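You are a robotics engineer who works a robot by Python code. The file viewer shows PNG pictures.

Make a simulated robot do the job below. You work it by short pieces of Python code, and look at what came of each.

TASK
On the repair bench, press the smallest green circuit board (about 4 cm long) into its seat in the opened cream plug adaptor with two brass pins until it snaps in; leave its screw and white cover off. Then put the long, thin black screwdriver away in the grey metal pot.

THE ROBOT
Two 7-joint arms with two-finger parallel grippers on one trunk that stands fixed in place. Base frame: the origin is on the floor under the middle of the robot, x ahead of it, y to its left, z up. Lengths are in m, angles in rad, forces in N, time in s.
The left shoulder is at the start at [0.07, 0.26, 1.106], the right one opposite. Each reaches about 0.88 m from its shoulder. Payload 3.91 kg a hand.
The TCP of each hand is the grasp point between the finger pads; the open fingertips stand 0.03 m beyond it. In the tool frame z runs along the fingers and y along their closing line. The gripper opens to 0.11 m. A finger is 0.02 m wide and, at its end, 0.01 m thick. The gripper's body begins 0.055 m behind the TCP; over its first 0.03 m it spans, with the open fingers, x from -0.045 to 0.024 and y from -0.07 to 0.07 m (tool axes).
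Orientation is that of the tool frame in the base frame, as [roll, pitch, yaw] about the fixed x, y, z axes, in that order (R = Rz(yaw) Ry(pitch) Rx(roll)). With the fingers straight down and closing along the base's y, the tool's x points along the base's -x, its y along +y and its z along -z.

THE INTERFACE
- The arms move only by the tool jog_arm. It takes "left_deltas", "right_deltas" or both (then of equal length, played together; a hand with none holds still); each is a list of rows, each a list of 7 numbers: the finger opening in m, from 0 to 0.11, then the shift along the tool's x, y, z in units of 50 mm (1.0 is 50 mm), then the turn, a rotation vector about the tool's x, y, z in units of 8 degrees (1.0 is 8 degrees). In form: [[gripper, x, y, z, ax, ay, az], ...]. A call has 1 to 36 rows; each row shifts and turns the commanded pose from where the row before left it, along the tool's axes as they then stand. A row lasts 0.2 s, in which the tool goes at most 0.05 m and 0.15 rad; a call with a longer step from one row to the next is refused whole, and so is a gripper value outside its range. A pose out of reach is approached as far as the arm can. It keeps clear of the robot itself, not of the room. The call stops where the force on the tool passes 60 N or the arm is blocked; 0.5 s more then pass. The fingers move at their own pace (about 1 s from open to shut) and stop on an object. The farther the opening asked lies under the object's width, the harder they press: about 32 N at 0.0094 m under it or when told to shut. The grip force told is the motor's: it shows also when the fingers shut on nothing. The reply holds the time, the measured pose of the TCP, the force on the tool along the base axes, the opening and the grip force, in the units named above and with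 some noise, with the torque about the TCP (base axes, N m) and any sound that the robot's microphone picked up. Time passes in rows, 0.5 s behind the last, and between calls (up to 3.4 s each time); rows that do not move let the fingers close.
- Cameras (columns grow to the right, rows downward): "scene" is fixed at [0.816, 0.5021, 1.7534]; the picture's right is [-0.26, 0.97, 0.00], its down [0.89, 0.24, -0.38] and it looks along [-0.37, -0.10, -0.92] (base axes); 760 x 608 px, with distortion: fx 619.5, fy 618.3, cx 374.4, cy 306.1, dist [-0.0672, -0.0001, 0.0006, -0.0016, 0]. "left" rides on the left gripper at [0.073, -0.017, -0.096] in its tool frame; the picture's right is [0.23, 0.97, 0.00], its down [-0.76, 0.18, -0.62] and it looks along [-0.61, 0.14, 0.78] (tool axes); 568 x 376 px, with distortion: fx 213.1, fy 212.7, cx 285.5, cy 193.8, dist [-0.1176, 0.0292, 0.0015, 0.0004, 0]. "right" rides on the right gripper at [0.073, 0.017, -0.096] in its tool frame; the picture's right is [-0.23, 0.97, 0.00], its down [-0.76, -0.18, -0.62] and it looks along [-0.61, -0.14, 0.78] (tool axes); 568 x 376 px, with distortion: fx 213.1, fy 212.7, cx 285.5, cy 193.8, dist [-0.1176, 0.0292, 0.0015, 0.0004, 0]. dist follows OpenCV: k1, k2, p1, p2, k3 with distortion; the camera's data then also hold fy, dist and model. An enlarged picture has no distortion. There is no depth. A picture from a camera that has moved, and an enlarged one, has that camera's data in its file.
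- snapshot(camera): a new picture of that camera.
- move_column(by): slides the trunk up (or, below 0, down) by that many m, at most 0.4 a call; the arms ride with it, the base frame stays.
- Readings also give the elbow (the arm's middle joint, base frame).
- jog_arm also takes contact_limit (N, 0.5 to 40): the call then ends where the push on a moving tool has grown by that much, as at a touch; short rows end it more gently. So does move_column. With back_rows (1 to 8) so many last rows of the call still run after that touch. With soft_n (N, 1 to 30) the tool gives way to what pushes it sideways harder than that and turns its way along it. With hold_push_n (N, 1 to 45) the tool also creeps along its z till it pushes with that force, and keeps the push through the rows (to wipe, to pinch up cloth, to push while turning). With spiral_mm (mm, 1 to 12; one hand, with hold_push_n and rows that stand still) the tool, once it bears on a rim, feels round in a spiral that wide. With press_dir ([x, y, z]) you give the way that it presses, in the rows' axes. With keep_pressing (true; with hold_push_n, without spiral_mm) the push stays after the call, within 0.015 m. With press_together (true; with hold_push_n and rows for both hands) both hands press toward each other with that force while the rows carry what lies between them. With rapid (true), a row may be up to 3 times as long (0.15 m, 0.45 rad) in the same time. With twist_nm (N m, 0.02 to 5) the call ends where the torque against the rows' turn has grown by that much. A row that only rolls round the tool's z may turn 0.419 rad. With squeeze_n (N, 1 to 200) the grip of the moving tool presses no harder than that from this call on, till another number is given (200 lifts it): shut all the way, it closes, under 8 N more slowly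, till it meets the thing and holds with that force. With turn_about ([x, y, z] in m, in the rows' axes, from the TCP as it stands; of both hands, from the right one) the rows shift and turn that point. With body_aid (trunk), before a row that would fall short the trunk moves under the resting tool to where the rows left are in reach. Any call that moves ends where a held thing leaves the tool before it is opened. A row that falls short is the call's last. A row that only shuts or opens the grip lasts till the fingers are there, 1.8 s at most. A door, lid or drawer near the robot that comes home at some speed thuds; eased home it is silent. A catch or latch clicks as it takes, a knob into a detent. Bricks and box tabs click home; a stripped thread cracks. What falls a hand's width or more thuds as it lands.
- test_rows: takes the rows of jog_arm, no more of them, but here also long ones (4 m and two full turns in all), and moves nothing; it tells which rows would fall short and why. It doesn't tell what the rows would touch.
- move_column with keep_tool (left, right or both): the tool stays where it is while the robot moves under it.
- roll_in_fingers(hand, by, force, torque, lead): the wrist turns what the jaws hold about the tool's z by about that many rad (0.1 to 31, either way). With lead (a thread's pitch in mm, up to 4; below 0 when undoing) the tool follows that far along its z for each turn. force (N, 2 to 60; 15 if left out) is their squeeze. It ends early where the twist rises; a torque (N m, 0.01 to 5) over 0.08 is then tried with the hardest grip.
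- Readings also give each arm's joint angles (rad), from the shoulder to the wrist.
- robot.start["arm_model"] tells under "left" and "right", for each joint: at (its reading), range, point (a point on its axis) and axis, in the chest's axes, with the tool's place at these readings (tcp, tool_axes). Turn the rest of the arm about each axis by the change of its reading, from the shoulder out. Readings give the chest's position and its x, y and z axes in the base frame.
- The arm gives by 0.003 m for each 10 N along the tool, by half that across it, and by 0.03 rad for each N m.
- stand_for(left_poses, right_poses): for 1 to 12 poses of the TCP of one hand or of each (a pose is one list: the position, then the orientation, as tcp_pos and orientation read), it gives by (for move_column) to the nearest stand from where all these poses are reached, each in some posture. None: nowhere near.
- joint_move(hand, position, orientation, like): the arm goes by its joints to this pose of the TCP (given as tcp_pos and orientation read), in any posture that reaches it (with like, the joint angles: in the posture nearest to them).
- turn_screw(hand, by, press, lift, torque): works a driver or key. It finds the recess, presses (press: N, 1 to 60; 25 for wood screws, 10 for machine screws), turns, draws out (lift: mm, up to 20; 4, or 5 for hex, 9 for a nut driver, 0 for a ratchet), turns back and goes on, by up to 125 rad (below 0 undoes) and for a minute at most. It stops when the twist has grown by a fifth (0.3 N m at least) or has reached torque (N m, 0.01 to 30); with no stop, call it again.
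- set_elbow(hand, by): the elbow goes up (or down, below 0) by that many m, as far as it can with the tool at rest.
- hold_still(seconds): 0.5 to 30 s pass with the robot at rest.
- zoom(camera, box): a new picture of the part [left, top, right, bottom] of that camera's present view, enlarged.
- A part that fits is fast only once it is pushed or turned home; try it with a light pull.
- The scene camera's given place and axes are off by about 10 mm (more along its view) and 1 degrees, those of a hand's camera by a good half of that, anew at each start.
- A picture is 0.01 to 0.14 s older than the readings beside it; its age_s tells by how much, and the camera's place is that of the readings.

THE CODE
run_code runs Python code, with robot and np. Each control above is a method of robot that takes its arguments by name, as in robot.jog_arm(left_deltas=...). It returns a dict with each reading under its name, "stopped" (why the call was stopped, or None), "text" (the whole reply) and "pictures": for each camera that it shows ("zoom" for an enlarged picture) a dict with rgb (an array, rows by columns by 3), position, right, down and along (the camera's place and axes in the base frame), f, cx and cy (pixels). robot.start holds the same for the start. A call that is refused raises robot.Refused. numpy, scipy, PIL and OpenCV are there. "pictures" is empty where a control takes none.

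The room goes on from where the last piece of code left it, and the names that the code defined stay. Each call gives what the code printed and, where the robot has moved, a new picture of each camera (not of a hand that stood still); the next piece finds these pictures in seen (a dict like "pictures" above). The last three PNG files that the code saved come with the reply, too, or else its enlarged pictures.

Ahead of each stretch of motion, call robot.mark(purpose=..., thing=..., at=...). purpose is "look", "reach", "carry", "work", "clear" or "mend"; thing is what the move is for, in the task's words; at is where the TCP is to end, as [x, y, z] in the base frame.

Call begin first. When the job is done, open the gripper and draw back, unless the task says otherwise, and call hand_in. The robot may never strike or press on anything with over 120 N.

Request:
begin()

```text
The code runs in /workdir/runs/start0.
t: 0.0
left_tcp_pos: [0.356, 0.5248, 1.1408]
left_orientation: [-3.141, 0.002, -3.141]
left_wrist_force: [0.0, -0.1, 0.7]
left_ft_torque: [-0.01, 0.04, 0.01]
left_width: 0.1101
left_gripper_force: 0.0
left_joint angles: [0.01, 2.517, -0.042, 1.857, -1.176, 0.885, 2.019]
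left_elbow: [0.1016, 0.4832, 1.4092]
right_tcp_pos: [0.4514, 0.0641, 1.1853]
right_orientation: [-3.14, -0.001, 3.141]
right_wrist_force: [0.4, 0.4, -0.3]
right_ft_torque: [0.05, 0.05, -0.01]
right_width: 0.1103
right_gripper_force: 0.2
right_joint angles: [2.728, -0.257, -2.311, 1.372, -0.499, 1.272, -2.77]
right_elbow: [0.2332, -0.1438, 1.427]
trunk travel left (down, up): [-0.616, 0.324]
chest position: [-0.0002, 0.0001, 1.1054]
chest axes: [[1.0, -0.0002, -0.0001], [0.0002, 1.0, -0.0003], [0.0001, 0.0003, 1.0]]
at 0 s; pictures: scene, right, left
```

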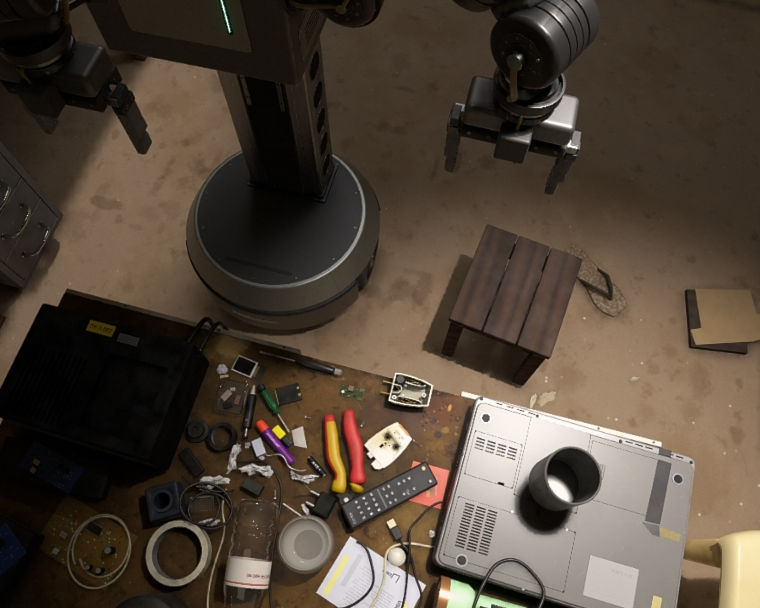

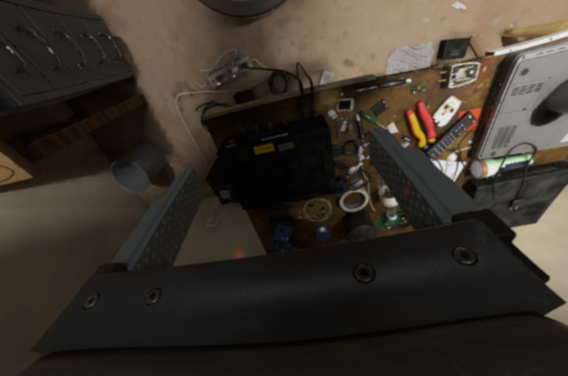

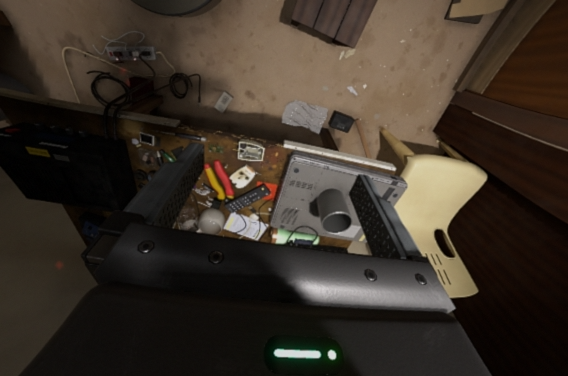

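```python
from PIL import Image
import json
print({k:(v if k not in('pictures',) else None) for k,v in robot.start.items()})
def Z(cam,box,name=None):
    r=robot.zoom(camera=cam,box=box)
    p=r['pictures']['zoom']
    if name: Image.fromarray(p['rgb']).save(name)
    return p
z1=Z('scene',[330,350,450,446],'a.png')
z2=Z('scene',[230,320,370,432],'b.png')
z3=Z('scene',[490,420,630,532],'c.png')
print({k:v for k,v in z1.items() if k!='rgb'}, z1['rgb'].shape)
for c,p in robot.start['pictures'].items(): print(c,{k:v for k,v in p.items() if k!='rgb'})
```

```text
{'stopped': None, 'text': 't: 0.0\nleft_tcp_pos: [0.356, 0.5248, 1.1408]\nleft_orientation: [-3.141, 0.002, -3.141]\nleft_wrist_force: [0.0, -0.1, 0.7]\nleft_ft_torque: [-0.01, 0.04, 0.01]\nleft_width: 0.1101\nleft_gripper_force: 0.0\nleft_joint angles: [0.01, 2.517, -0.042, 1.857, -1.176, 0.885, 2.019]\nleft_elbow: [0.1016, 0.4832, 1.4092]\nright_tcp_pos: [0.4514, 0.0641, 1.1853]\nright_orientation: [-3.14, -0.001, 3.141]\nright_wrist_force: [0.4, 0.4, -0.3]\nright_ft_torque: [0.05, 0.05, -0.01]\nright_width: 0.1103\nright_gripper_force: 0.2\nright_joint angles: [2.728, -0.257, -2.311, 1.372, -0.499, 1.272, -2.77]\nright_elbow: [0.2332, -0.1438, 1.427]\ntrunk travel left (down, up): [-0.616, 0.324]\nchest position: [-0.0002, 0.0001, 1.1054]\nchest axes: [[1.0, -0.0002, -0.0001], [0.0002, 1.0, -0.0003], [0.0001, 0.0003, 1.0]]', 't': 0.0, 'left_tcp_pos': [0.356, 0.5248, 1.1408], 'left_orientation': [-3.141, 0.002, -3.141], 'left_wrist_force': [0.0, -0.1, 0.7], 'left_ft_torque': [-0.01, 0.04, 0.01], 'left_width': 0.1101, 'left_gripper_force': 0.0, 'left_joint angles': [0.01, 2.517, -0.042, 1.857, -1.176, 0.885, 2.019], 'left_elbow': [0.1016, 0.4832, 1.4092], 'right_tcp_pos': [0.4514, 0.0641, 1.1853], 'right_orientation':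 [-3.14, -0.001, 3.141], 'right_wrist_force': [0.4, 0.4, -0.3], 'right_ft_torque': [0.05, 0.05, -0.01], 'right_width': 0.1103, 'right_gripper_force': 0.2, 'right_joint angles': [2.728, -0.257, -2.311, 1.372, -0.499, 1.272, -2.77], 'right_elbow': [0.2332, -0.1438, 1.427], 'trunk travel left (down, up)': [-0.616, 0.324], 'chest position': [-0.0002, 0.0001, 1.1054], 'chest axes': [[1.0, -0.0002, -0.0001], [0.0002, 1.0, -0.0003], [0.0001, 0.0003, 1.0]], 'pictures': None, 'arm_model': {'left': {'at': [0.01012, 2.51694, -0.04259, 1.85686, -1.17653, 0.88506, 2.01865], 'range': [[-1.15192, 2.96706], [-0.40143, 2.56563], [-2.56563, 2.56563], [0.03491, 2.51327], [-1.46608, 1.46608], [-2.00713, 2.00713], [-3.00197, 3.00197]], 'point': [[0.0699, 0.1875, 0.0001], [0.0699, 0.2599, 0.0001], [0.0689, 0.3262, 0.0922], [0.0977, 0.4821, 0.3067], [0.3292, 0.4693, 0.2743], [0.3552, 0.5234, 0.2252], [0.3552, 0.5234, 0.1702]], 'axis': [[0.0, -1.0, -0.0003], [0.9999, 0.0, 0.0103], [0.0084, -0.5846, -0.8113], [-0.0366, 0.8106, -0.5845], [-0.274, -0.5706, -0.7742], [-0.9014, 0.433, -0.0001], [-0.0002, -0.0002, 1.0]], 'slides': [False, False, False, False, False, False, False], 'tcp': [0.3553, 0.5234, 0.0352], 'tool_axes': [[-1.0, 0.0001, -0.0002], [0.0001, 1.0, 0.0002], [0.0002, 0.0002, -1.0]]}, 'right': {'at': [2.72812, -0.25744, -2.31012, 1.37131, -0.49847, 1.27252, -2.76896], 'range': [[-1.15192, 2.96706], [-0.40143, 2.56563], [-2.56563, 2.56563], [0.03491, 2.51327], [-1.46608, 1.46608], [-2.00713, 2.00713], [-3.00197, 3.00197]], 'point': [[0.0699, -0.1881, 0.0], [0.0699, -0.2604, 0.0], [0.114, -0.2316, 0.1006], [0.2336, -0.142, 0.3214], [0.3832, 0.0356, 0.2911], [0.4522, 0.0626, 0.2683], [0.4522, 0.0625, 0.2133]], 'axis': [[0.0, -1.0, -0.0003], [0.9158, 0.0001, -0.4016], [0.3884, 0.2544, 0.8857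], [-0.7456, 0.6516, 0.1398], [0.2733, 0.1077, 0.9559], [-0.3643, 0.9313, -0.0007], [0.0004, -0.0006, -1.0]], 'slides': [False, False, False, False, False, False, False], 'tcp': [0.4523, 0.0624, 0.0783], 'tool_axes': [[-1.0, -0.0003, -0.0004], [-0.0003, 1.0, -0.0006], [0.0004, -0.0006, -1.0]]}}}
{'position': array([0.816 , 0.5021, 1.7534]), 'right': array([-0.2599,  0.9656,  0.    ]), 'down': array([ 0.8916,  0.2399, -0.384 ]), 'along': array([-0.3708, -0.0998, -0.9233]), 'f': 3883.7, 'cx': 281.0, 'cy': -275.8, 'age_s': 0.024} (607, 760, 3)
scene {'position': array([0.816 , 0.5021, 1.7534]), 'right': array([-0.2599,  0.9656,  0.    ]), 'down': array([ 0.8916,  0.2399, -0.384 ]), 'along': array([-0.3708, -0.0998, -0.9233]), 'f': 619.5, 'cx': 374.4, 'cy': 306.1, 'fy': 618.3, 'dist': array([-0.0672, -0.0001,  0.0006, -0.0016,  0.    ]), 'model': 'radial', 'age_s': 0.024}
right {'position': array([0.3799, 0.0808, 1.2787]), 'right': array([ 2.274e-01,  9.738e-01, -9.000e-04]), 'down': array([ 0.7612, -0.1772,  0.6237]), 'along': array([ 0.6073, -0.1425, -0.7816]), 'f': 213.1, 'cx': 285.5, 'cy': 193.8, 'fy': 212.7, 'dist': array([-0.1176,  0.0292,  0.0015,  0.0004,  0.    ]), 'model': 'radial', 'age_s': 0.036}
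left {'position': array([0.2825, 0.507 , 1.2351]), 'right': array([-0.2278,  0.9737, -0.0011]), 'down': array([0.7609, 0.1787, 0.6238]), 'along': array([ 0.6075,  0.1413, -0.7817]), 'f': 213.1, 'cx': 285.5, 'cy': 193.8, 'fy': 212.7, 'dist': array([-0.1176,  0.0292,  0.0015,  0.0004,  0.    ]), 'model': 'radial', 'age_s': 0.04}
at 0 s; pictures: a.png, b.png, c.png
```

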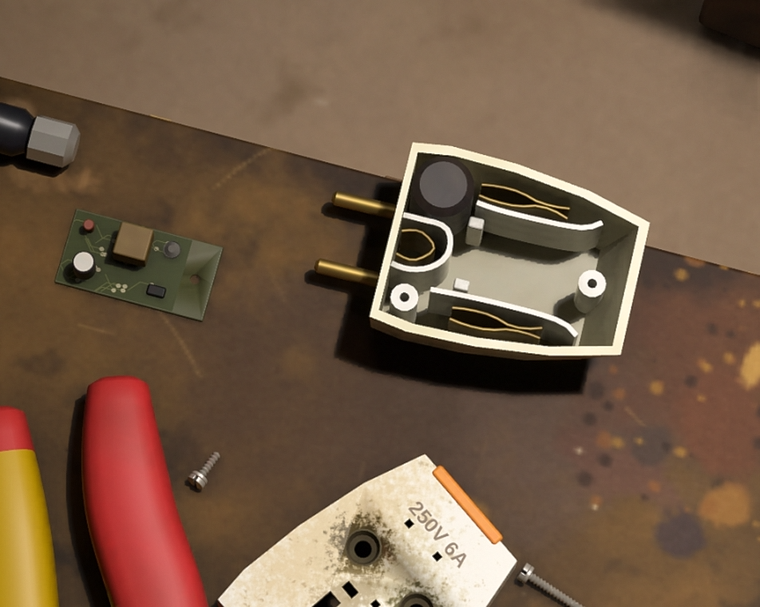

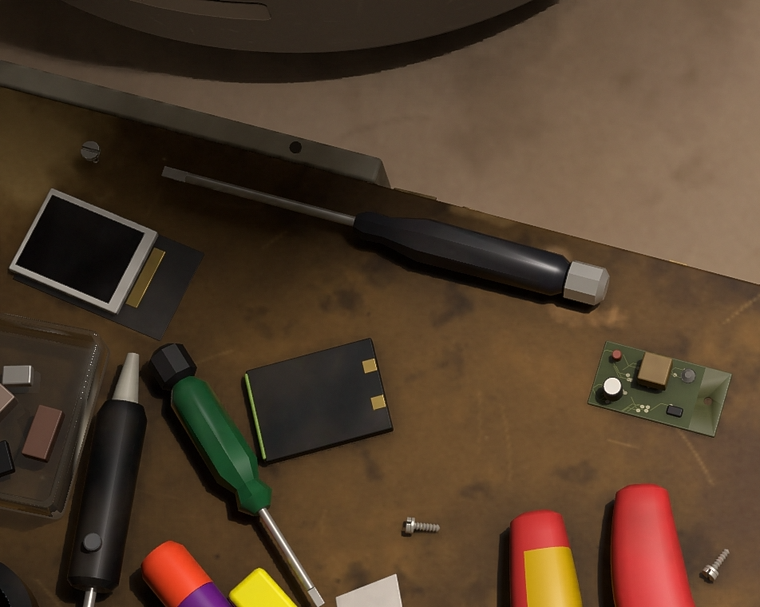

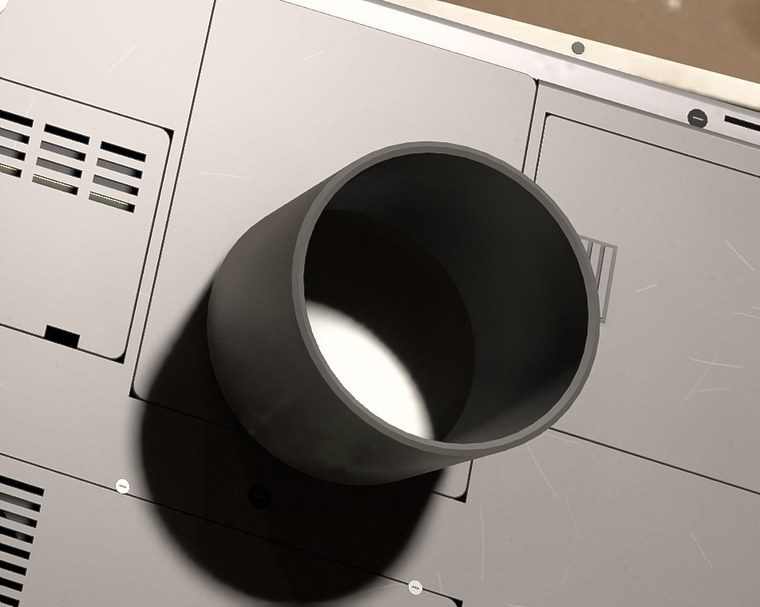

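```python
zl=Z('left',[195,120,285,180],'a.png')
zr=Z('right',[395,45,495,111],'b.png')
za=Z('scene',[378,362,442,413],'c.png')
for p in (zl,zr,za): print({k:v for k,v in p.items() if k!='rgb'}, p['rgb'].shape)
```

```text
{'position': array([0.2825, 0.507 , 1.2351]), 'right': array([-0.2278,  0.9737, -0.0011]), 'down': array([0.7609, 0.1787, 0.6238]), 'along': array([ 0.6075,  0.1413, -0.7817]), 'f': 1273.3, 'cx': 566.0, 'cy': 459.0, 'age_s': 0.04} (377, 568, 3)
{'position': array([0.3799, 0.0808, 1.2787]), 'right': array([ 2.274e-01,  9.738e-01, -9.000e-04]), 'down': array([ 0.7612, -0.1772,  0.6237]), 'along': array([ 0.6073, -0.1425, -0.7816]), 'f': 971.4, 'cx': -520.1, 'cy': 774.5, 'age_s': 0.036} (377, 568, 3)
{'position': array([0.816 , 0.5021, 1.7534]), 'right': array([-0.2599,  0.9656,  0.    ]), 'down': array([ 0.8916,  0.2399, -0.384 ]), 'along': array([-0.3708, -0.0998, -0.9233]), 'f': 7320.2, 'cx': -41.9, 'cy': -662.5, 'age_s': 0.024} (607, 760, 3)
at 0 s; pictures: a.png, b.png, c.png
```

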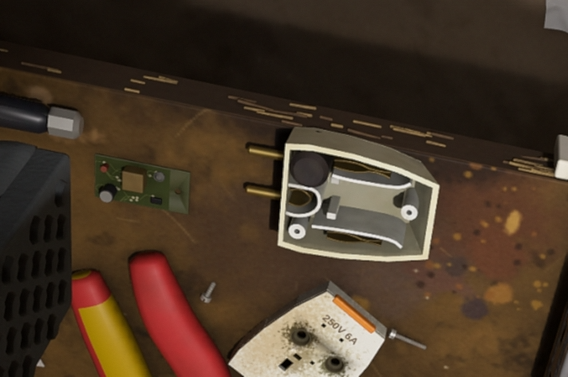

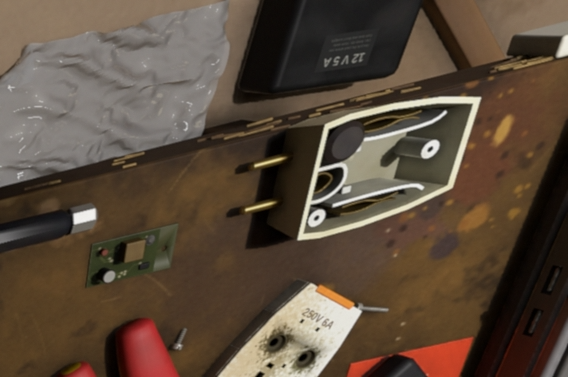

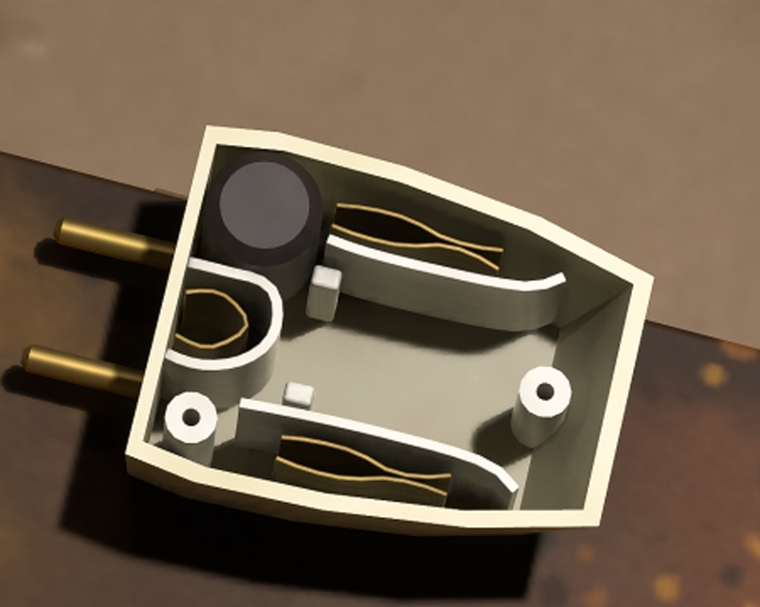

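```python
import cv2
def ray(p,u,v):
    if 'dist' in p and p.get('dist') is not None:
        K=np.array([[p['f'],0,p['cx']],[0,p.get('fy',p['f']),p['cy']],[0,0,1]])
        x,y=cv2.undistortPoints(np.array([[[u,v]]],float),K,np.array(p['dist'],float))[0,0]
    else:
        x=(u-p['cx'])/p['f']; y=(v-p['cy'])/p['f']
    d=np.array(p['along'])+x*np.array(p['right'])+y*np.array(p['down'])
    return np.array(p['position']),d/np.linalg.norm(d)
def tri(obs):
    A=np.zeros((3,3));b=np.zeros(3);R=[]
    for p,u,v in obs:
        o,d=ray(p,u,v);M=np.eye(3)-np.outer(d,d);A+=M;b+=M@o;R.append((o,M))
    X=np.linalg.solve(A,b)
    return X,[round(1000*np.linalg.norm(M@(X-o)),1) for o,M in R]
def onz(p,u,v,z):
    o,d=ray(p,u,v);return o+d*(z-o[2])/d[2]
def proj(p,X):
    d=np.array(X)-p['position'];z=d@p['along'];x=d@p['right']/z;y=d@p['down']/z
    if p.get('dist') is not None:
        k1,k2,p1,p2,k3=p['dist'];r2=x*x+y*y;s=1+k1*r2+k2*r2*r2+k3*r2**3
        x,y=x*s+2*p1*x*y+p2*(r2+2*x*x),y*s+p1*(r2+2*y*y)+2*p2*x*y
    return np.array([p['cx']+p['f']*x,p['cy']+p.get('fy',p['f'])*y])
np.set_printoptions(precision=4,suppress=True,linewidth=150)
F={'postR':[(z1,592,284),(zl,409.5,212.5),(zr,430,149)],
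'postL':[(z1,404,297),(zl,297,231.5),(zr,317,217)],
'cTL':[(z1,413,143),(zl,285,143),(zr,326,124)],
'cTR':[(z1,649,223),(zl,439,185),(zr,480,97)],
'cBR':[(z1,620,354),(zl,428,259),(zr,454,187)],
'cBL':[(z1,370,317),(zl,278,246),(zr,298,239)],
'bTL':[(z1,77,209),(zl,95,153),(zr,91,243)],
'bTR':[(z1,222,246),(zl,190,172),(zr,179,223)],
'bBR':[(z1,203,320),(zl,188,213),(zr,170,267)],
'bBL':[(z1,55,282),(zl,94,196),(zr,85,287)],
'pin1':[(z1,334,199),(zl,248,148),(zr,252,166)],
'pin2':[(z1,317,267),(zl,245,187),(zr,244,211)],
'screw':[(z1,197,481),(zl,205,298),(zr,177,346)],
}
P={}
for k,o in F.items():
    X,e=tri(o);P[k]=X;print(k,X,e,'  LR',tri(o[1:]),' SL',tri(o[:2])[0])
zb=Z('scene',[335,378,370,406],'a.png')
zlb=Z('left',[205,139,231,157],'b.png')
zla=Z('left',[230,136,272,165],'c.png')
```

```text
postR [0.5426 0.5064 0.7391] [np.float64(8.3), np.float64(9.7), np.float64(8.0)]   LR (array([0.5382, 0.4983, 0.7491]), [np.float64(6.6), np.float64(6.6)])  SL [0.5457 0.5073 0.749 ]
postL [0.5599 0.4598 0.7438] [np.float64(7.5), np.float64(9.1), np.float64(8.1)]   LR (array([0.5558, 0.4534, 0.7524]), [np.float64(6.9), np.float64(6.9)])  SL [0.5629 0.4614 0.7539]
cTL [0.5191 0.4514 0.746 ] [np.float64(7.8), np.float64(9.3), np.float64(8.2)]   LR (array([0.5159, 0.4449, 0.7543]), [np.float64(7.0), np.float64(7.0)])  SL [0.5224 0.4532 0.757 ]
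cTR [0.5241 0.5168 0.7447] [np.float64(8.6), np.float64(10.0), np.float64(8.1)]   LR (array([0.5199, 0.5082, 0.7549]), [np.float64(6.6), np.float64(6.6)])  SL [0.5274 0.5176 0.7547]
cBR [0.5604 0.518  0.745 ] [np.float64(8.1), np.float64(9.5), np.float64(7.7)]   LR (array([0.5552, 0.5095, 0.7555]), [np.float64(6.2), np.float64(6.2)])  SL [0.5634 0.5185 0.7535]
cBL [0.5678 0.4526 0.7453] [np.float64(7.4), np.float64(9.1), np.float64(8.3)]   LR (array([0.5636, 0.4464, 0.7537]), [np.float64(7.0), np.float64(7.0)])  SL [0.5707 0.4542 0.7555]
bTL [0.554  0.3673 0.7212] [np.float64(6.7), np.float64(9.0), np.float64(8.8)]   LR (array([0.5515, 0.3629, 0.7272]), [np.float64(7.8), np.float64(7.8)])  SL [0.5568 0.3709 0.7339]
bTR [0.5539 0.4083 0.7221] [np.float64(6.8), np.float64(8.7), np.float64(8.2)]   LR (array([0.5509, 0.4033, 0.729 ]), [np.float64(7.2), np.float64(7.2)])  SL [0.5566 0.4109 0.7336]
bBR [0.5747 0.4085 0.7212] [np.float64(7.0), np.float64(8.8), np.float64(8.2)]   LR (array([0.5713, 0.4033, 0.7285]), [np.float64(7.1), np.float64(7.1)])  SL [0.5772 0.411  0.7325]
bBL [0.5751 0.3672 0.7213] [np.float64(6.7), np.float64(8.9), np.float64(8.6)]   LR (array([0.5722, 0.3628, 0.7277]), [np.float64(7.6), np.float64(7.6)])  SL [0.5776 0.3706 0.7335]
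pin1 [0.5343 0.4339 0.7276] [np.float64(7.7), np.float64(9.2), np.float64(8.3)]   LR (array([0.5306, 0.4278, 0.7363]), [np.float64(6.9), np.float64(6.9)])  SL [0.5375 0.4359 0.7384]
pin2 [0.5536 0.4344 0.7277] [np.float64(7.6), np.float64(8.9), np.float64(7.6)]   LR (array([0.5493, 0.4282, 0.7368]), [np.float64(6.3), np.float64(6.3)])  SL [0.5565 0.436  0.7371]
screw [0.617  0.4189 0.7224] [np.float64(6.9), np.float64(8.8), np.float64(8.0)]   LR (array([0.6122, 0.4135, 0.7307]), [np.float64(6.8), np.float64(6.8)])  SL [0.6194 0.4208 0.7324]
at 0 s; pictures: a.png, b.png, c.png
```

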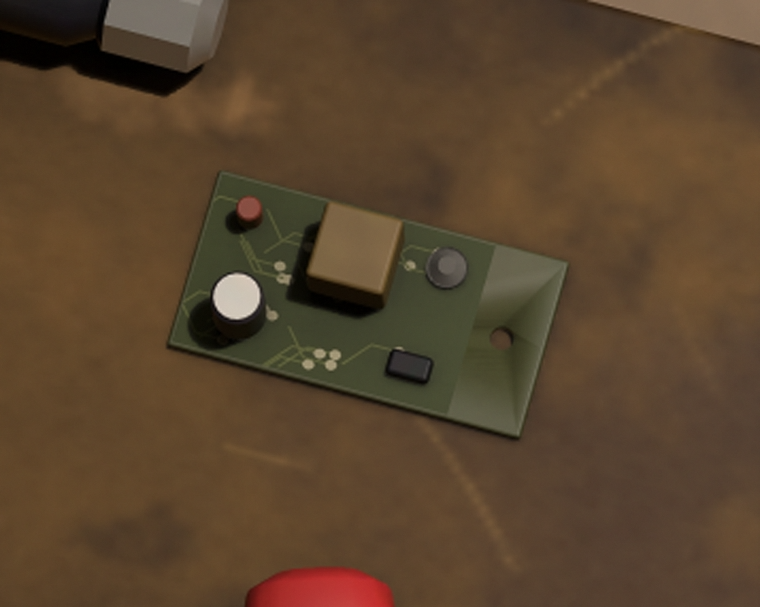

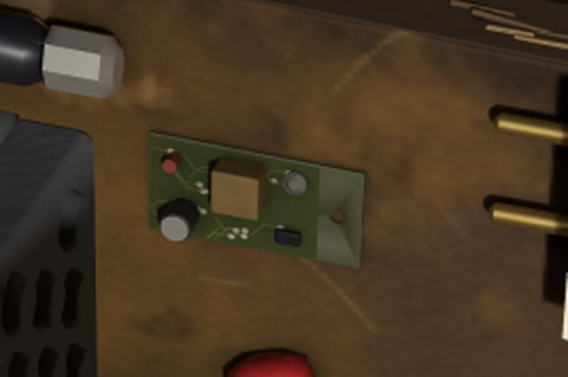

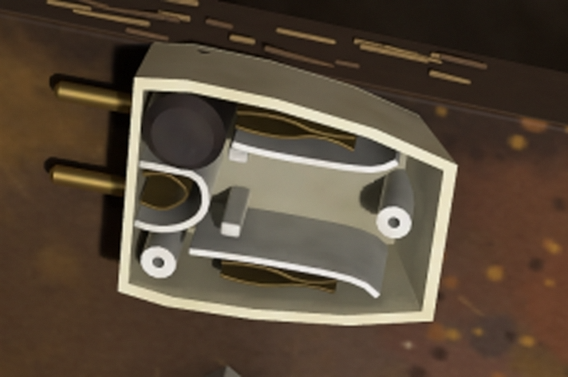

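```python
S0=robot.start['pictures']
def box_at(p,X,w):
    u,v=proj(p,X);h=w*p['rgb'].shape[0]/p['rgb'].shape[1]
    return [float(u-w/2),float(v-h/2),float(u+w/2),float(v+h/2)]
def big(p,name,s=2):
    im=Image.fromarray(p['rgb']);im.resize((im.width*s,im.height*s),Image.LANCZOS).save(name)
zrb=Z('right',box_at(S0['right'],onz(zr,132,255,0.73),24));big(zrb,'a.png')
zra=Z('right',box_at(S0['right'],onz(zr,375,168,0.74),42));big(zra,'b.png')
big(zla,'c.png')
```

```text
at 0 s; pictures: a.png, b.png, c.png
```

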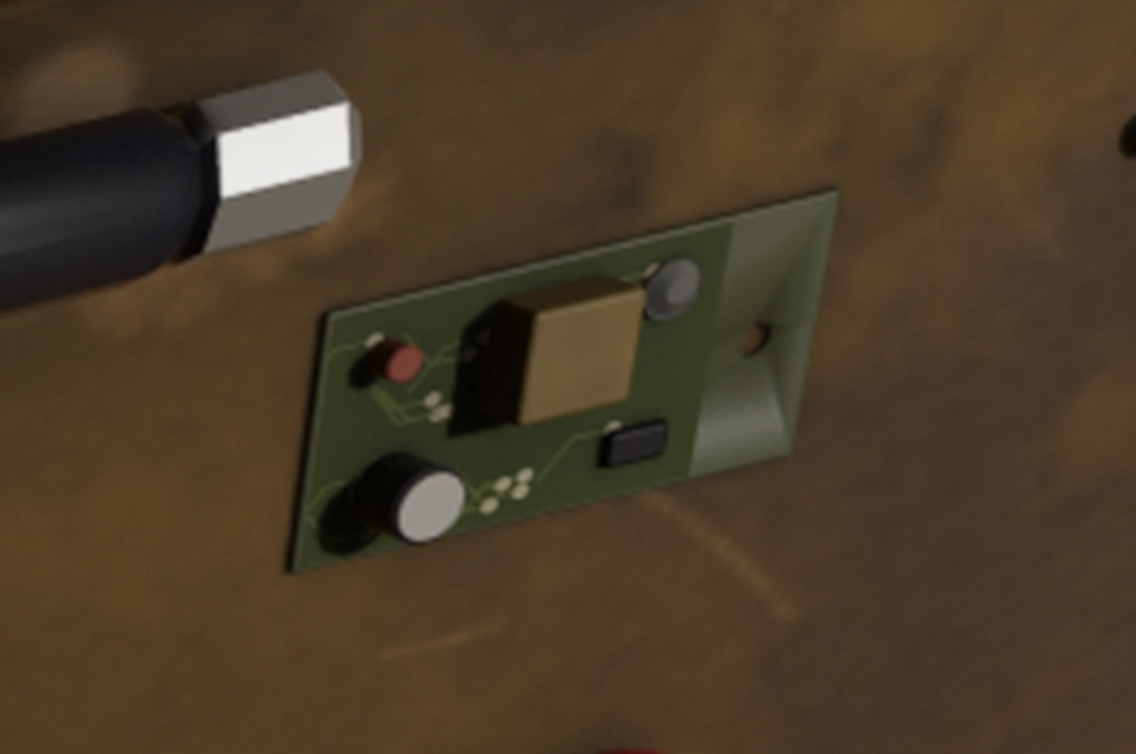

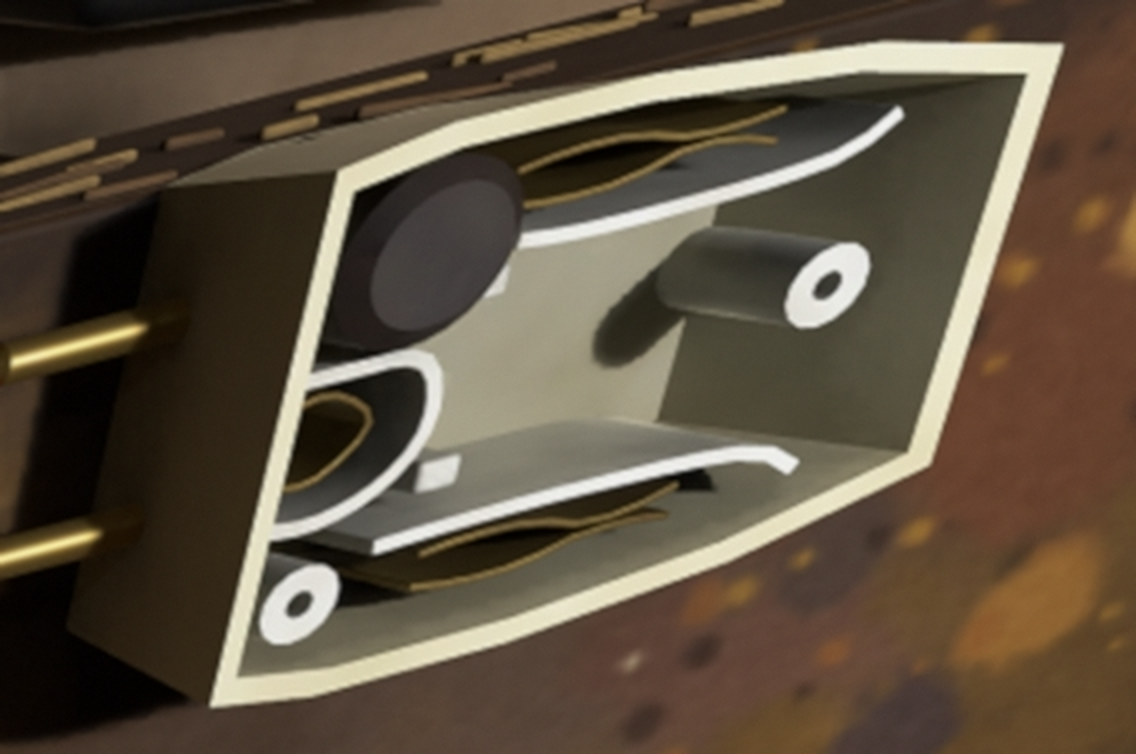

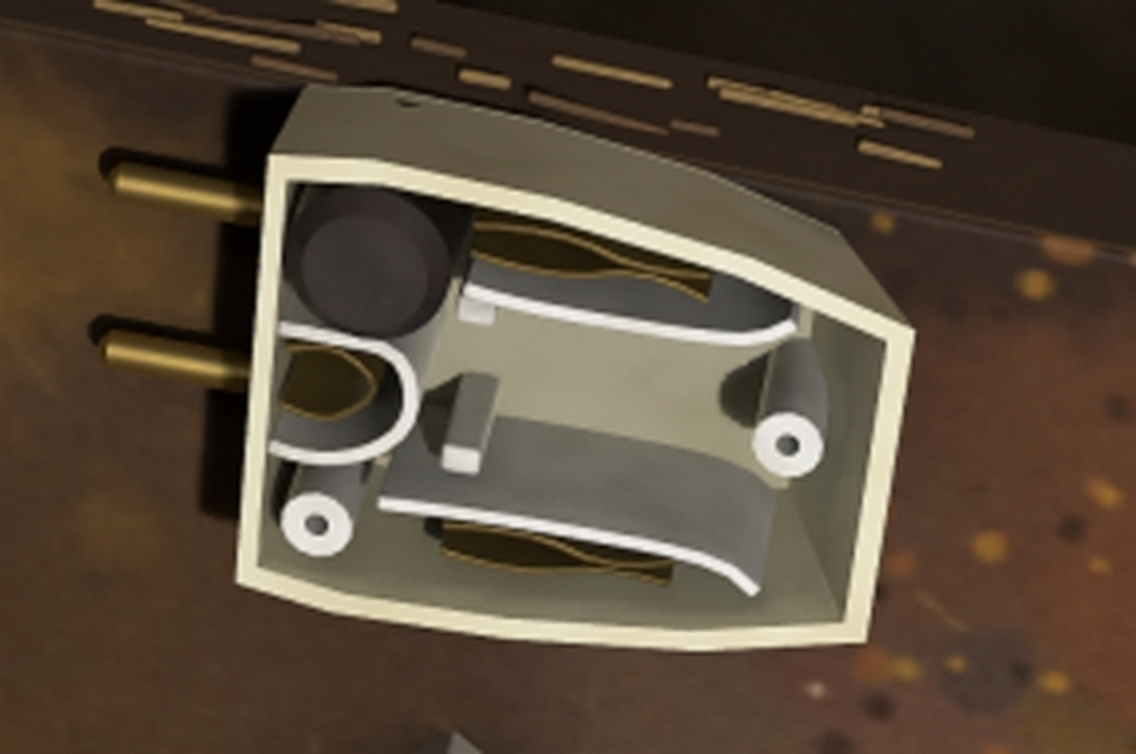

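```python
from scipy.optimize import least_squares
from scipy.spatial.transform import Rotation as Rot
for p,c in [(z1,'scene'),(z2,'scene'),(z3,'scene'),(za,'scene'),(zb,'scene'),(zl,'left'),(zla,'left'),(zlb,'left'),(zr,'right'),(zra,'right'),(zrb,'right')]: p['cam']=c
for c in S0: S0[c]['cam']=c
_Z=Z
def Z(cam,box,name=None):
    p=_Z(cam,box,name);p['cam']=cam;return p
def h(p,u,v): return (p,(u+.5)/2-.5,(v+.5)/2-.5)
F={'postR':[(za,545,391),h(zla,788,444),h(zra,827,285)],
'postL':[(za,191,417),h(zla,317,524),h(zra,299,603)],
'cTL':[(za,207,126),h(zla,269,155),h(zra,338,171)],
'cTR':[(za,654,278),h(zla,915,329),h(zra,1064,43)],
'cBR':[(za,599,526),h(zla,866,641),h(zra,931,464)],
'cBL':[(za,125,454),h(zla,236,582),h(zra,210,708)],
'supB':[(za,298,392),h(zla,461,459),h(zra,437,472)],
'supT':[(za,326,276),h(zla,477,311)],
'ribB0':[(za,240,403),h(zla,379,502),h(zra,373,547)],
'ribB1':[(za,515,489),h(zla,756,591),h(zra,794,467)],
'ribT1':[(za,563,277),h(zla,795,324),h(zra,900,111)],
'ribT0':[(za,329,240),h(zla,467,289)],
'bTL':[(zb,221,171),(zlb,150,131),h(zrb,329,313)],
'bTR':[(zb,568,263),(zlb,365,173),h(zrb,838,190)],
'bBR':[(zb,519,435),(zlb,360,267),h(zrb,789,454)],
'bBL':[(zb,168,344),(zlb,148,227),h(zrb,293,572)],
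'hole':[(zb,501,338),(zlb,337,216),h(zrb,753,338)],
'kTL':[(zb,328,202),(zlb,213,171),h(zrb,536,313)],
'kTR':[(zb,404,221),(zlb,260,179),h(zrb,644,288)],
'kBR':[(zb,384,292),(zlb,258,220),h(zrb,627,399)],
'kBL':[(zb,307,272),(zlb,212,212),h(zrb,519,424)],
'capW':[(zb,237,295),(zlb,175,226),h(zrb,431,506)],
'red':[(zb,249,208),(zlb,169,164),h(zrb,402,362)],
'grey':[(zb,451,265),(zlb,294,184),h(zrb,678,286)],
'chip':[(zb,410,364),(zlb,288,238),h(zrb,637,443)],
'screw':[(z1,197,481),(zl,205,298),(zr,177,346)],
}
CAMS=['scene','left','right']
COR={c:np.zeros(6) for c in CAMS}
def cor(p,c6=None):
    if c6 is None: c6=COR[p['cam']]
    R=np.array([p['right'],p['down'],p['along']]).T
    U,_,Vt=np.linalg.svd(R);R=U@Vt
    R2=R@Rot.from_rotvec(c6[3:]).as_matrix()
    q={k:v for k,v in p.items()}
    q['position']=p['position']+R@c6[:3];q['right'],q['down'],q['along']=R2.T
    return q
def bundle(F,extra=None,verbose=True):
    names=list(F);X0=np.array([tri([(cor(p),u,v) for p,u,v in F[k]])[0] for k in names])
    def res(x):
        C={c:x[6*i:6*i+6] for i,c in enumerate(CAMS)};X=x[18:].reshape(-1,3);r=[]
        cache={}
        for k,Xk in zip(names,X):
            for p,u,v in F[k]:
                if id(p) not in cache: cache[id(p)]=cor(p,C[p['cam']])
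                q=cache[id(p)]
                sig=max(0.7,p['f']*(0.00025 if p['cam']=='scene' else 0.0005))
                r+=list((proj(q,Xk)-[u,v])/sig)
        for c in CAMS:
            s=1 if c=='scene' else .55
            r+=list(C[c][:3]/(0.007*s))+list(C[c][3:]/(0.012*s))
        if extra: r+=list(extra(C,dict(zip(names,X))))
        return np.array(r)
    s=least_squares(res,np.r_[np.concatenate([COR[c] for c in CAMS]),X0.ravel()],x_scale=0.01)
    for i,c in enumerate(CAMS): COR[c]=s.x[6*i:6*i+6]
    P=dict(zip(names,s.x[18:].reshape(-1,3)))
    if verbose:
        print('rms',np.sqrt(np.mean(s.fun**2)),COR)
        for k in names: print(k,P[k],[float(e) for e in tri([(cor(p),u,v) for p,u,v in F[k]])[1]])
    return P
P=bundle(F)
big(S0['left'],'a.png');big(S0['right'],'b.png');big(S0['scene'],'c.png')
```

```text
rms 0.4165578580666954 {'scene': array([-0.0034,  0.001 ,  0.0088, -0.0064, -0.0093, -0.0001]), 'left': array([ 0.0045, -0.0014, -0.0074,  0.0052,  0.0007,  0.0069]), 'right': array([-0.0003,  0.0042,  0.0063, -0.0097, -0.005 , -0.0008])}
postR [0.5497 0.503  0.7264] [0.1, 0.0, 0.1]
postL [0.5675 0.4558 0.7311] [0.0, 0.1, 0.1]
cTL [0.5261 0.4473 0.7324] [0.1, 0.1, 0.1]
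cTR [0.531  0.5141 0.7318] [0.1, 0.1, 0.1]
cBR [0.568  0.5148 0.7322] [0.1, 0.1, 0.1]
cBL [0.5755 0.4482 0.7328] [0.0, 0.1, 0.0]
supB [0.559  0.4694 0.7266] [0.1, 0.1, 0.1]
supT [0.5416 0.4691 0.7266] [0.1, 0.1]
ribB0 [0.5636 0.4619 0.7308] [0.1, 0.1, 0.1]
ribB1 [0.5655 0.5023 0.7307] [0.0, 0.1, 0.1]
ribT1 [0.5339 0.5017 0.7303] [0.0, 0.0, 0.0]
ribT0 [0.5374 0.4682 0.7304] [0.0, 0.0]
bTL [0.5615 0.3618 0.7084] [0.1, 0.0, 0.1]
bTR [0.5615 0.4034 0.708 ] [0.1, 0.1, 0.0]
bBR [0.5826 0.4034 0.7084] [0.1, 0.1, 0.2]
bBL [0.5828 0.3616 0.7088] [0.1, 0.2, 0.1]
hole [0.5721 0.3984 0.7083] [0.1, 0.1, 0.0]
kTL [0.5635 0.3757 0.7154] [0.2, 0.1, 0.2]
kTR [0.5635 0.3846 0.7151] [0.1, 0.1, 0.1]
kBR [0.5723 0.3846 0.7156] [0.1, 0.1, 0.1]
kBL [0.5723 0.3757 0.7159] [0.1, 0.2, 0.1]
capW [0.5771 0.3688 0.7165] [0.1, 0.2, 0.2]
red [0.5658 0.3666 0.7123] [0.1, 0.1, 0.1]
grey [0.5658 0.3904 0.71  ] [0.2, 0.2, 0.1]
chip [0.5782 0.3893 0.7099] [0.1, 0.1, 0.1]
screw [0.6252 0.414  0.7103] [0.2, 0.2, 0.1]
at 0 s; pictures: a.png, b.png, c.png
```

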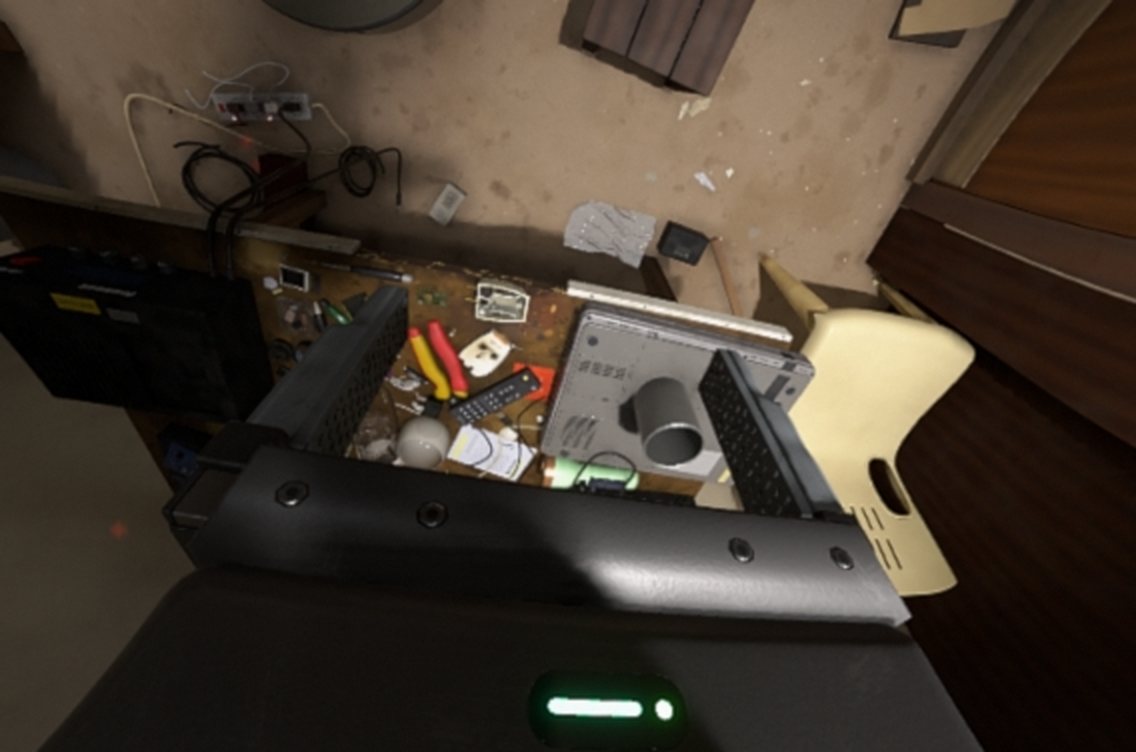

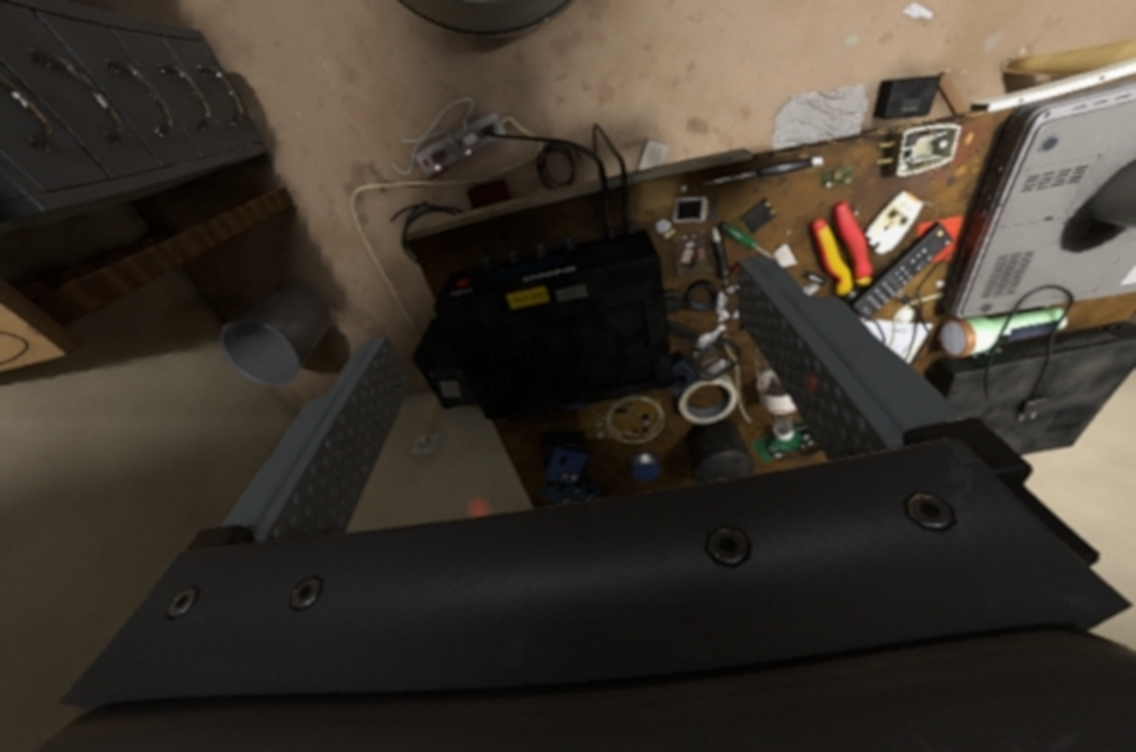

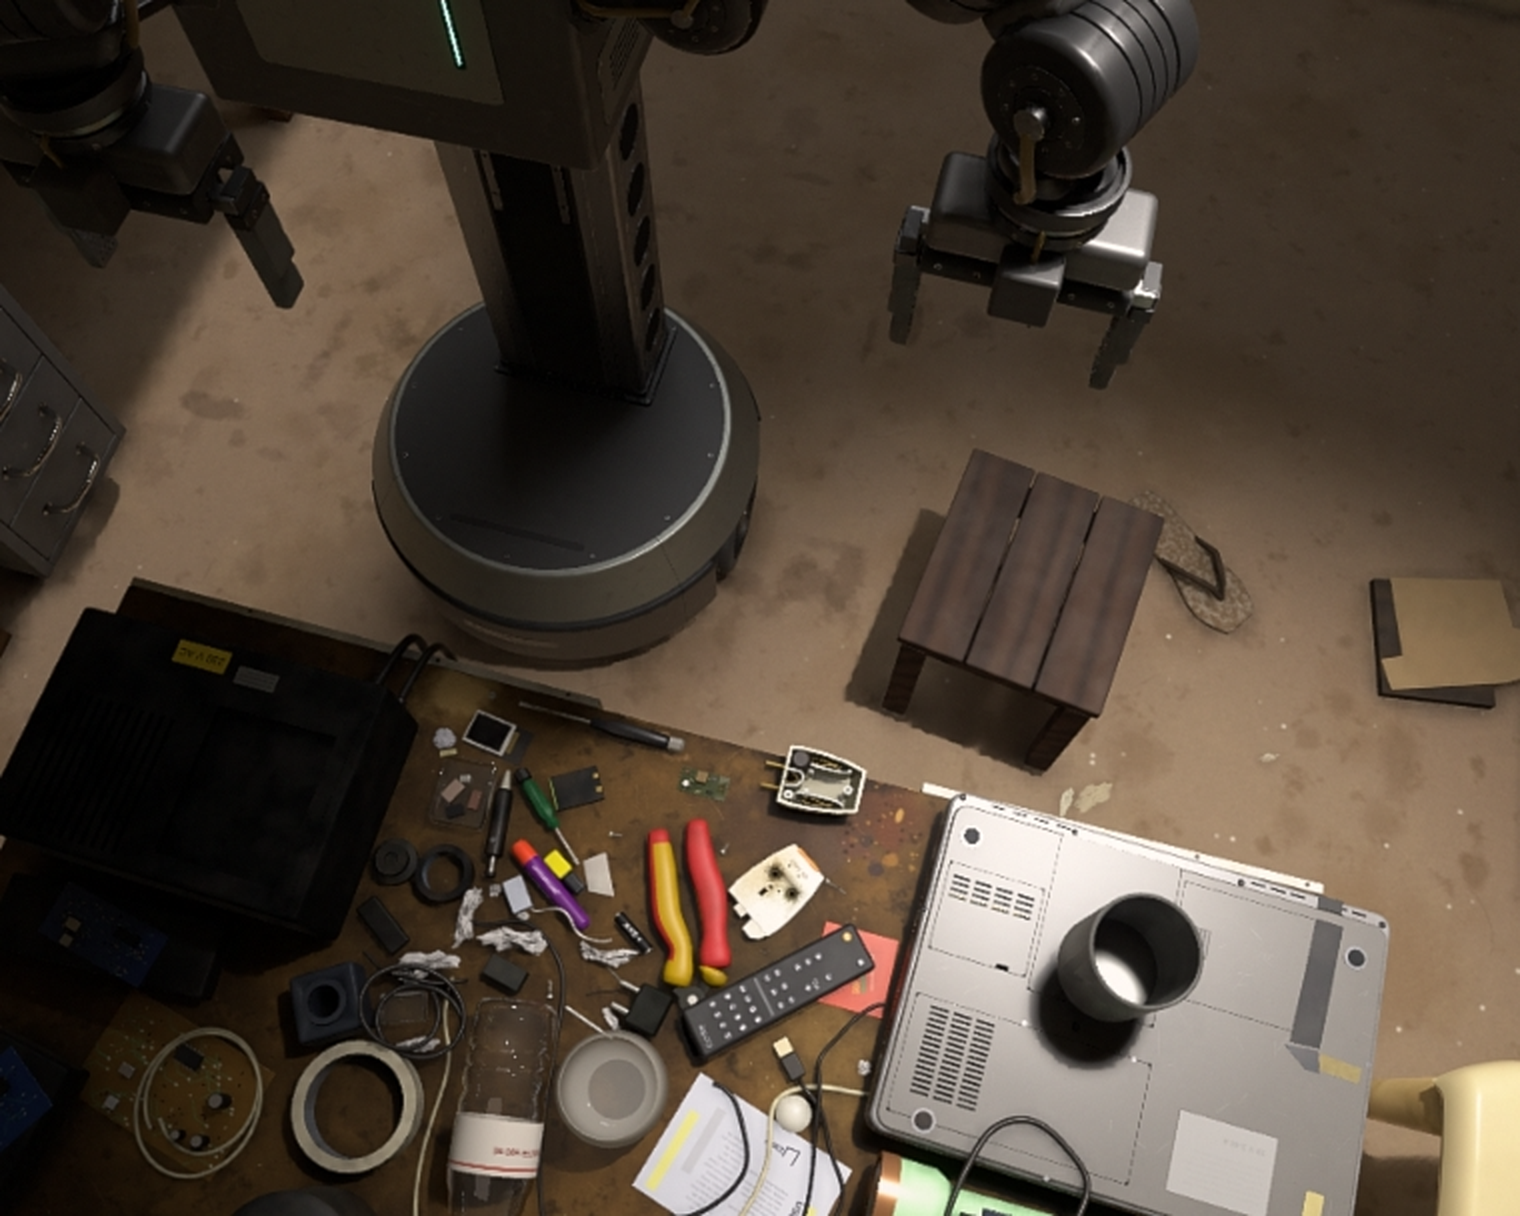

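```python
z4=Z('scene',[190,360,340,480],'a.png')
zr2=Z('right',[320,165,430,250]);big(zr2,'b.png')
zl2=Z('left',[270,135,415,255]);big(zl2,'c.png')
```

```text
at 0 s; pictures: a.png, b.png, c.png
```

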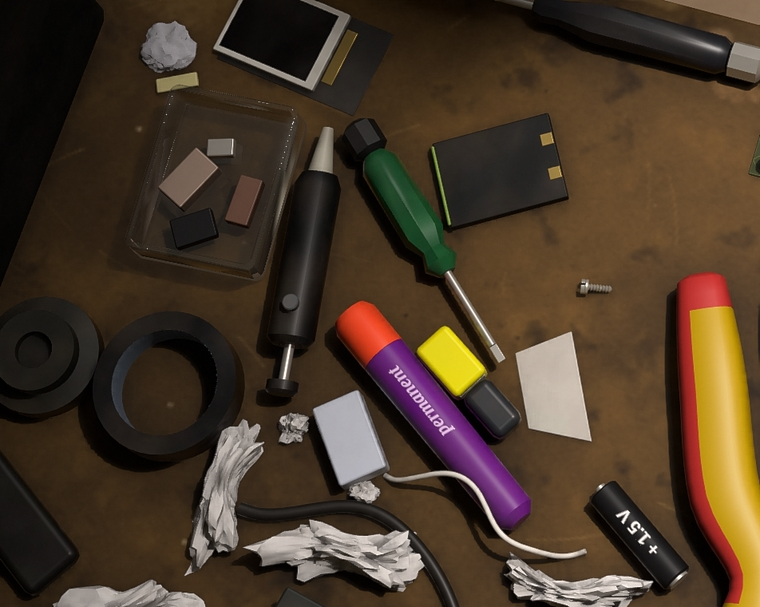

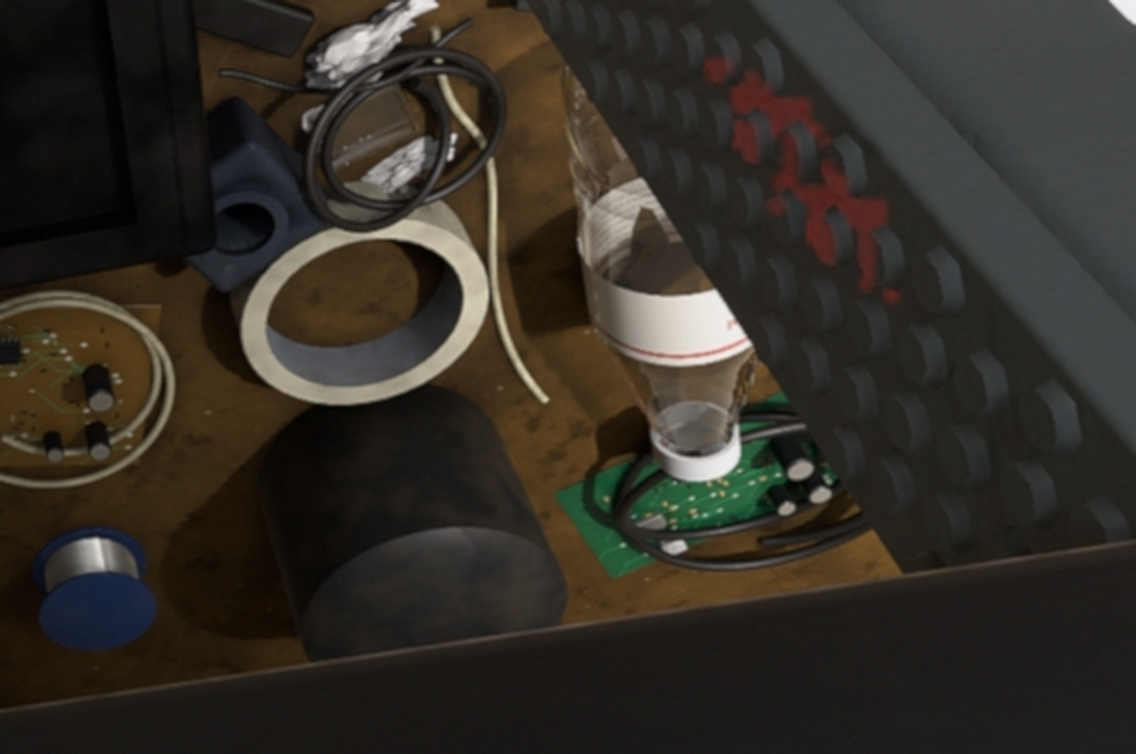

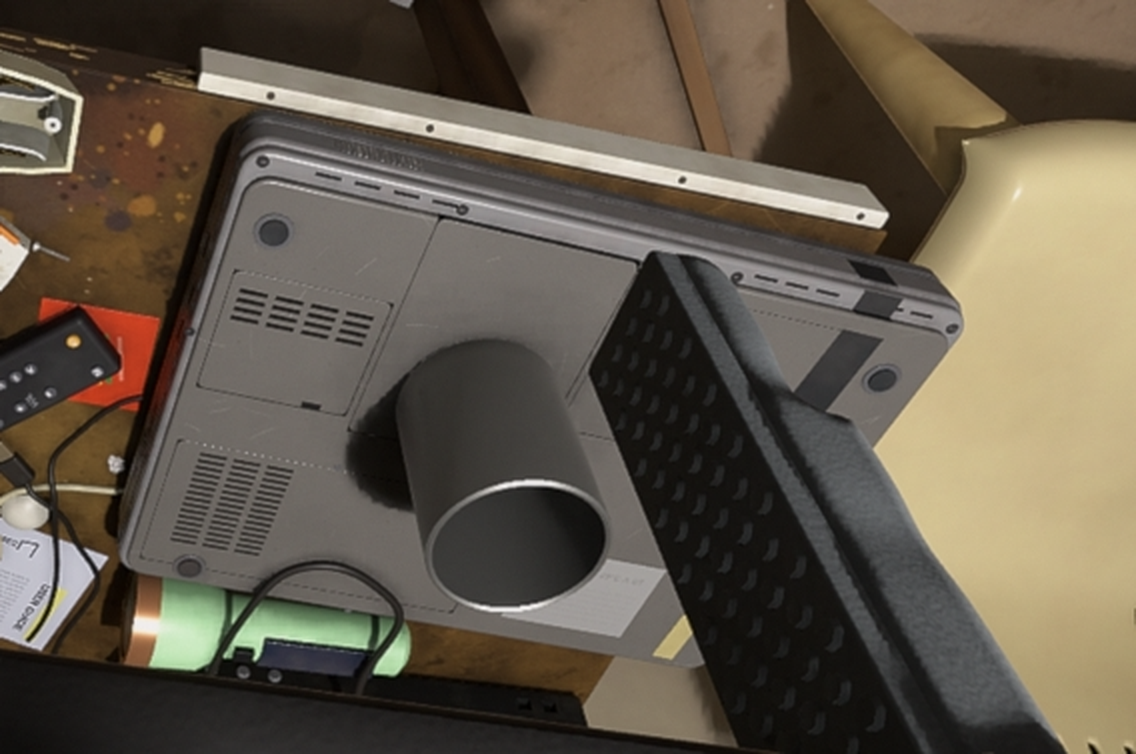

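```python
zf1=Z('left',[165,130,235,176]);zf2=Z('left',[330,165,400,211])
im=np.vstack([zf1['rgb'],zf2['rgb']]);Image.fromarray(im).resize((1136,im.shape[0]*2),Image.LANCZOS).save('a.png');print(zf1['rgb'].shape)
zs1=Z('scene',[435,85,590,209],'b.png')
zs2=Z('scene',[20,60,160,172],'c.png')
```

```text
(377, 568, 3)
at 0 s; pictures: a.png, b.png, c.png
```

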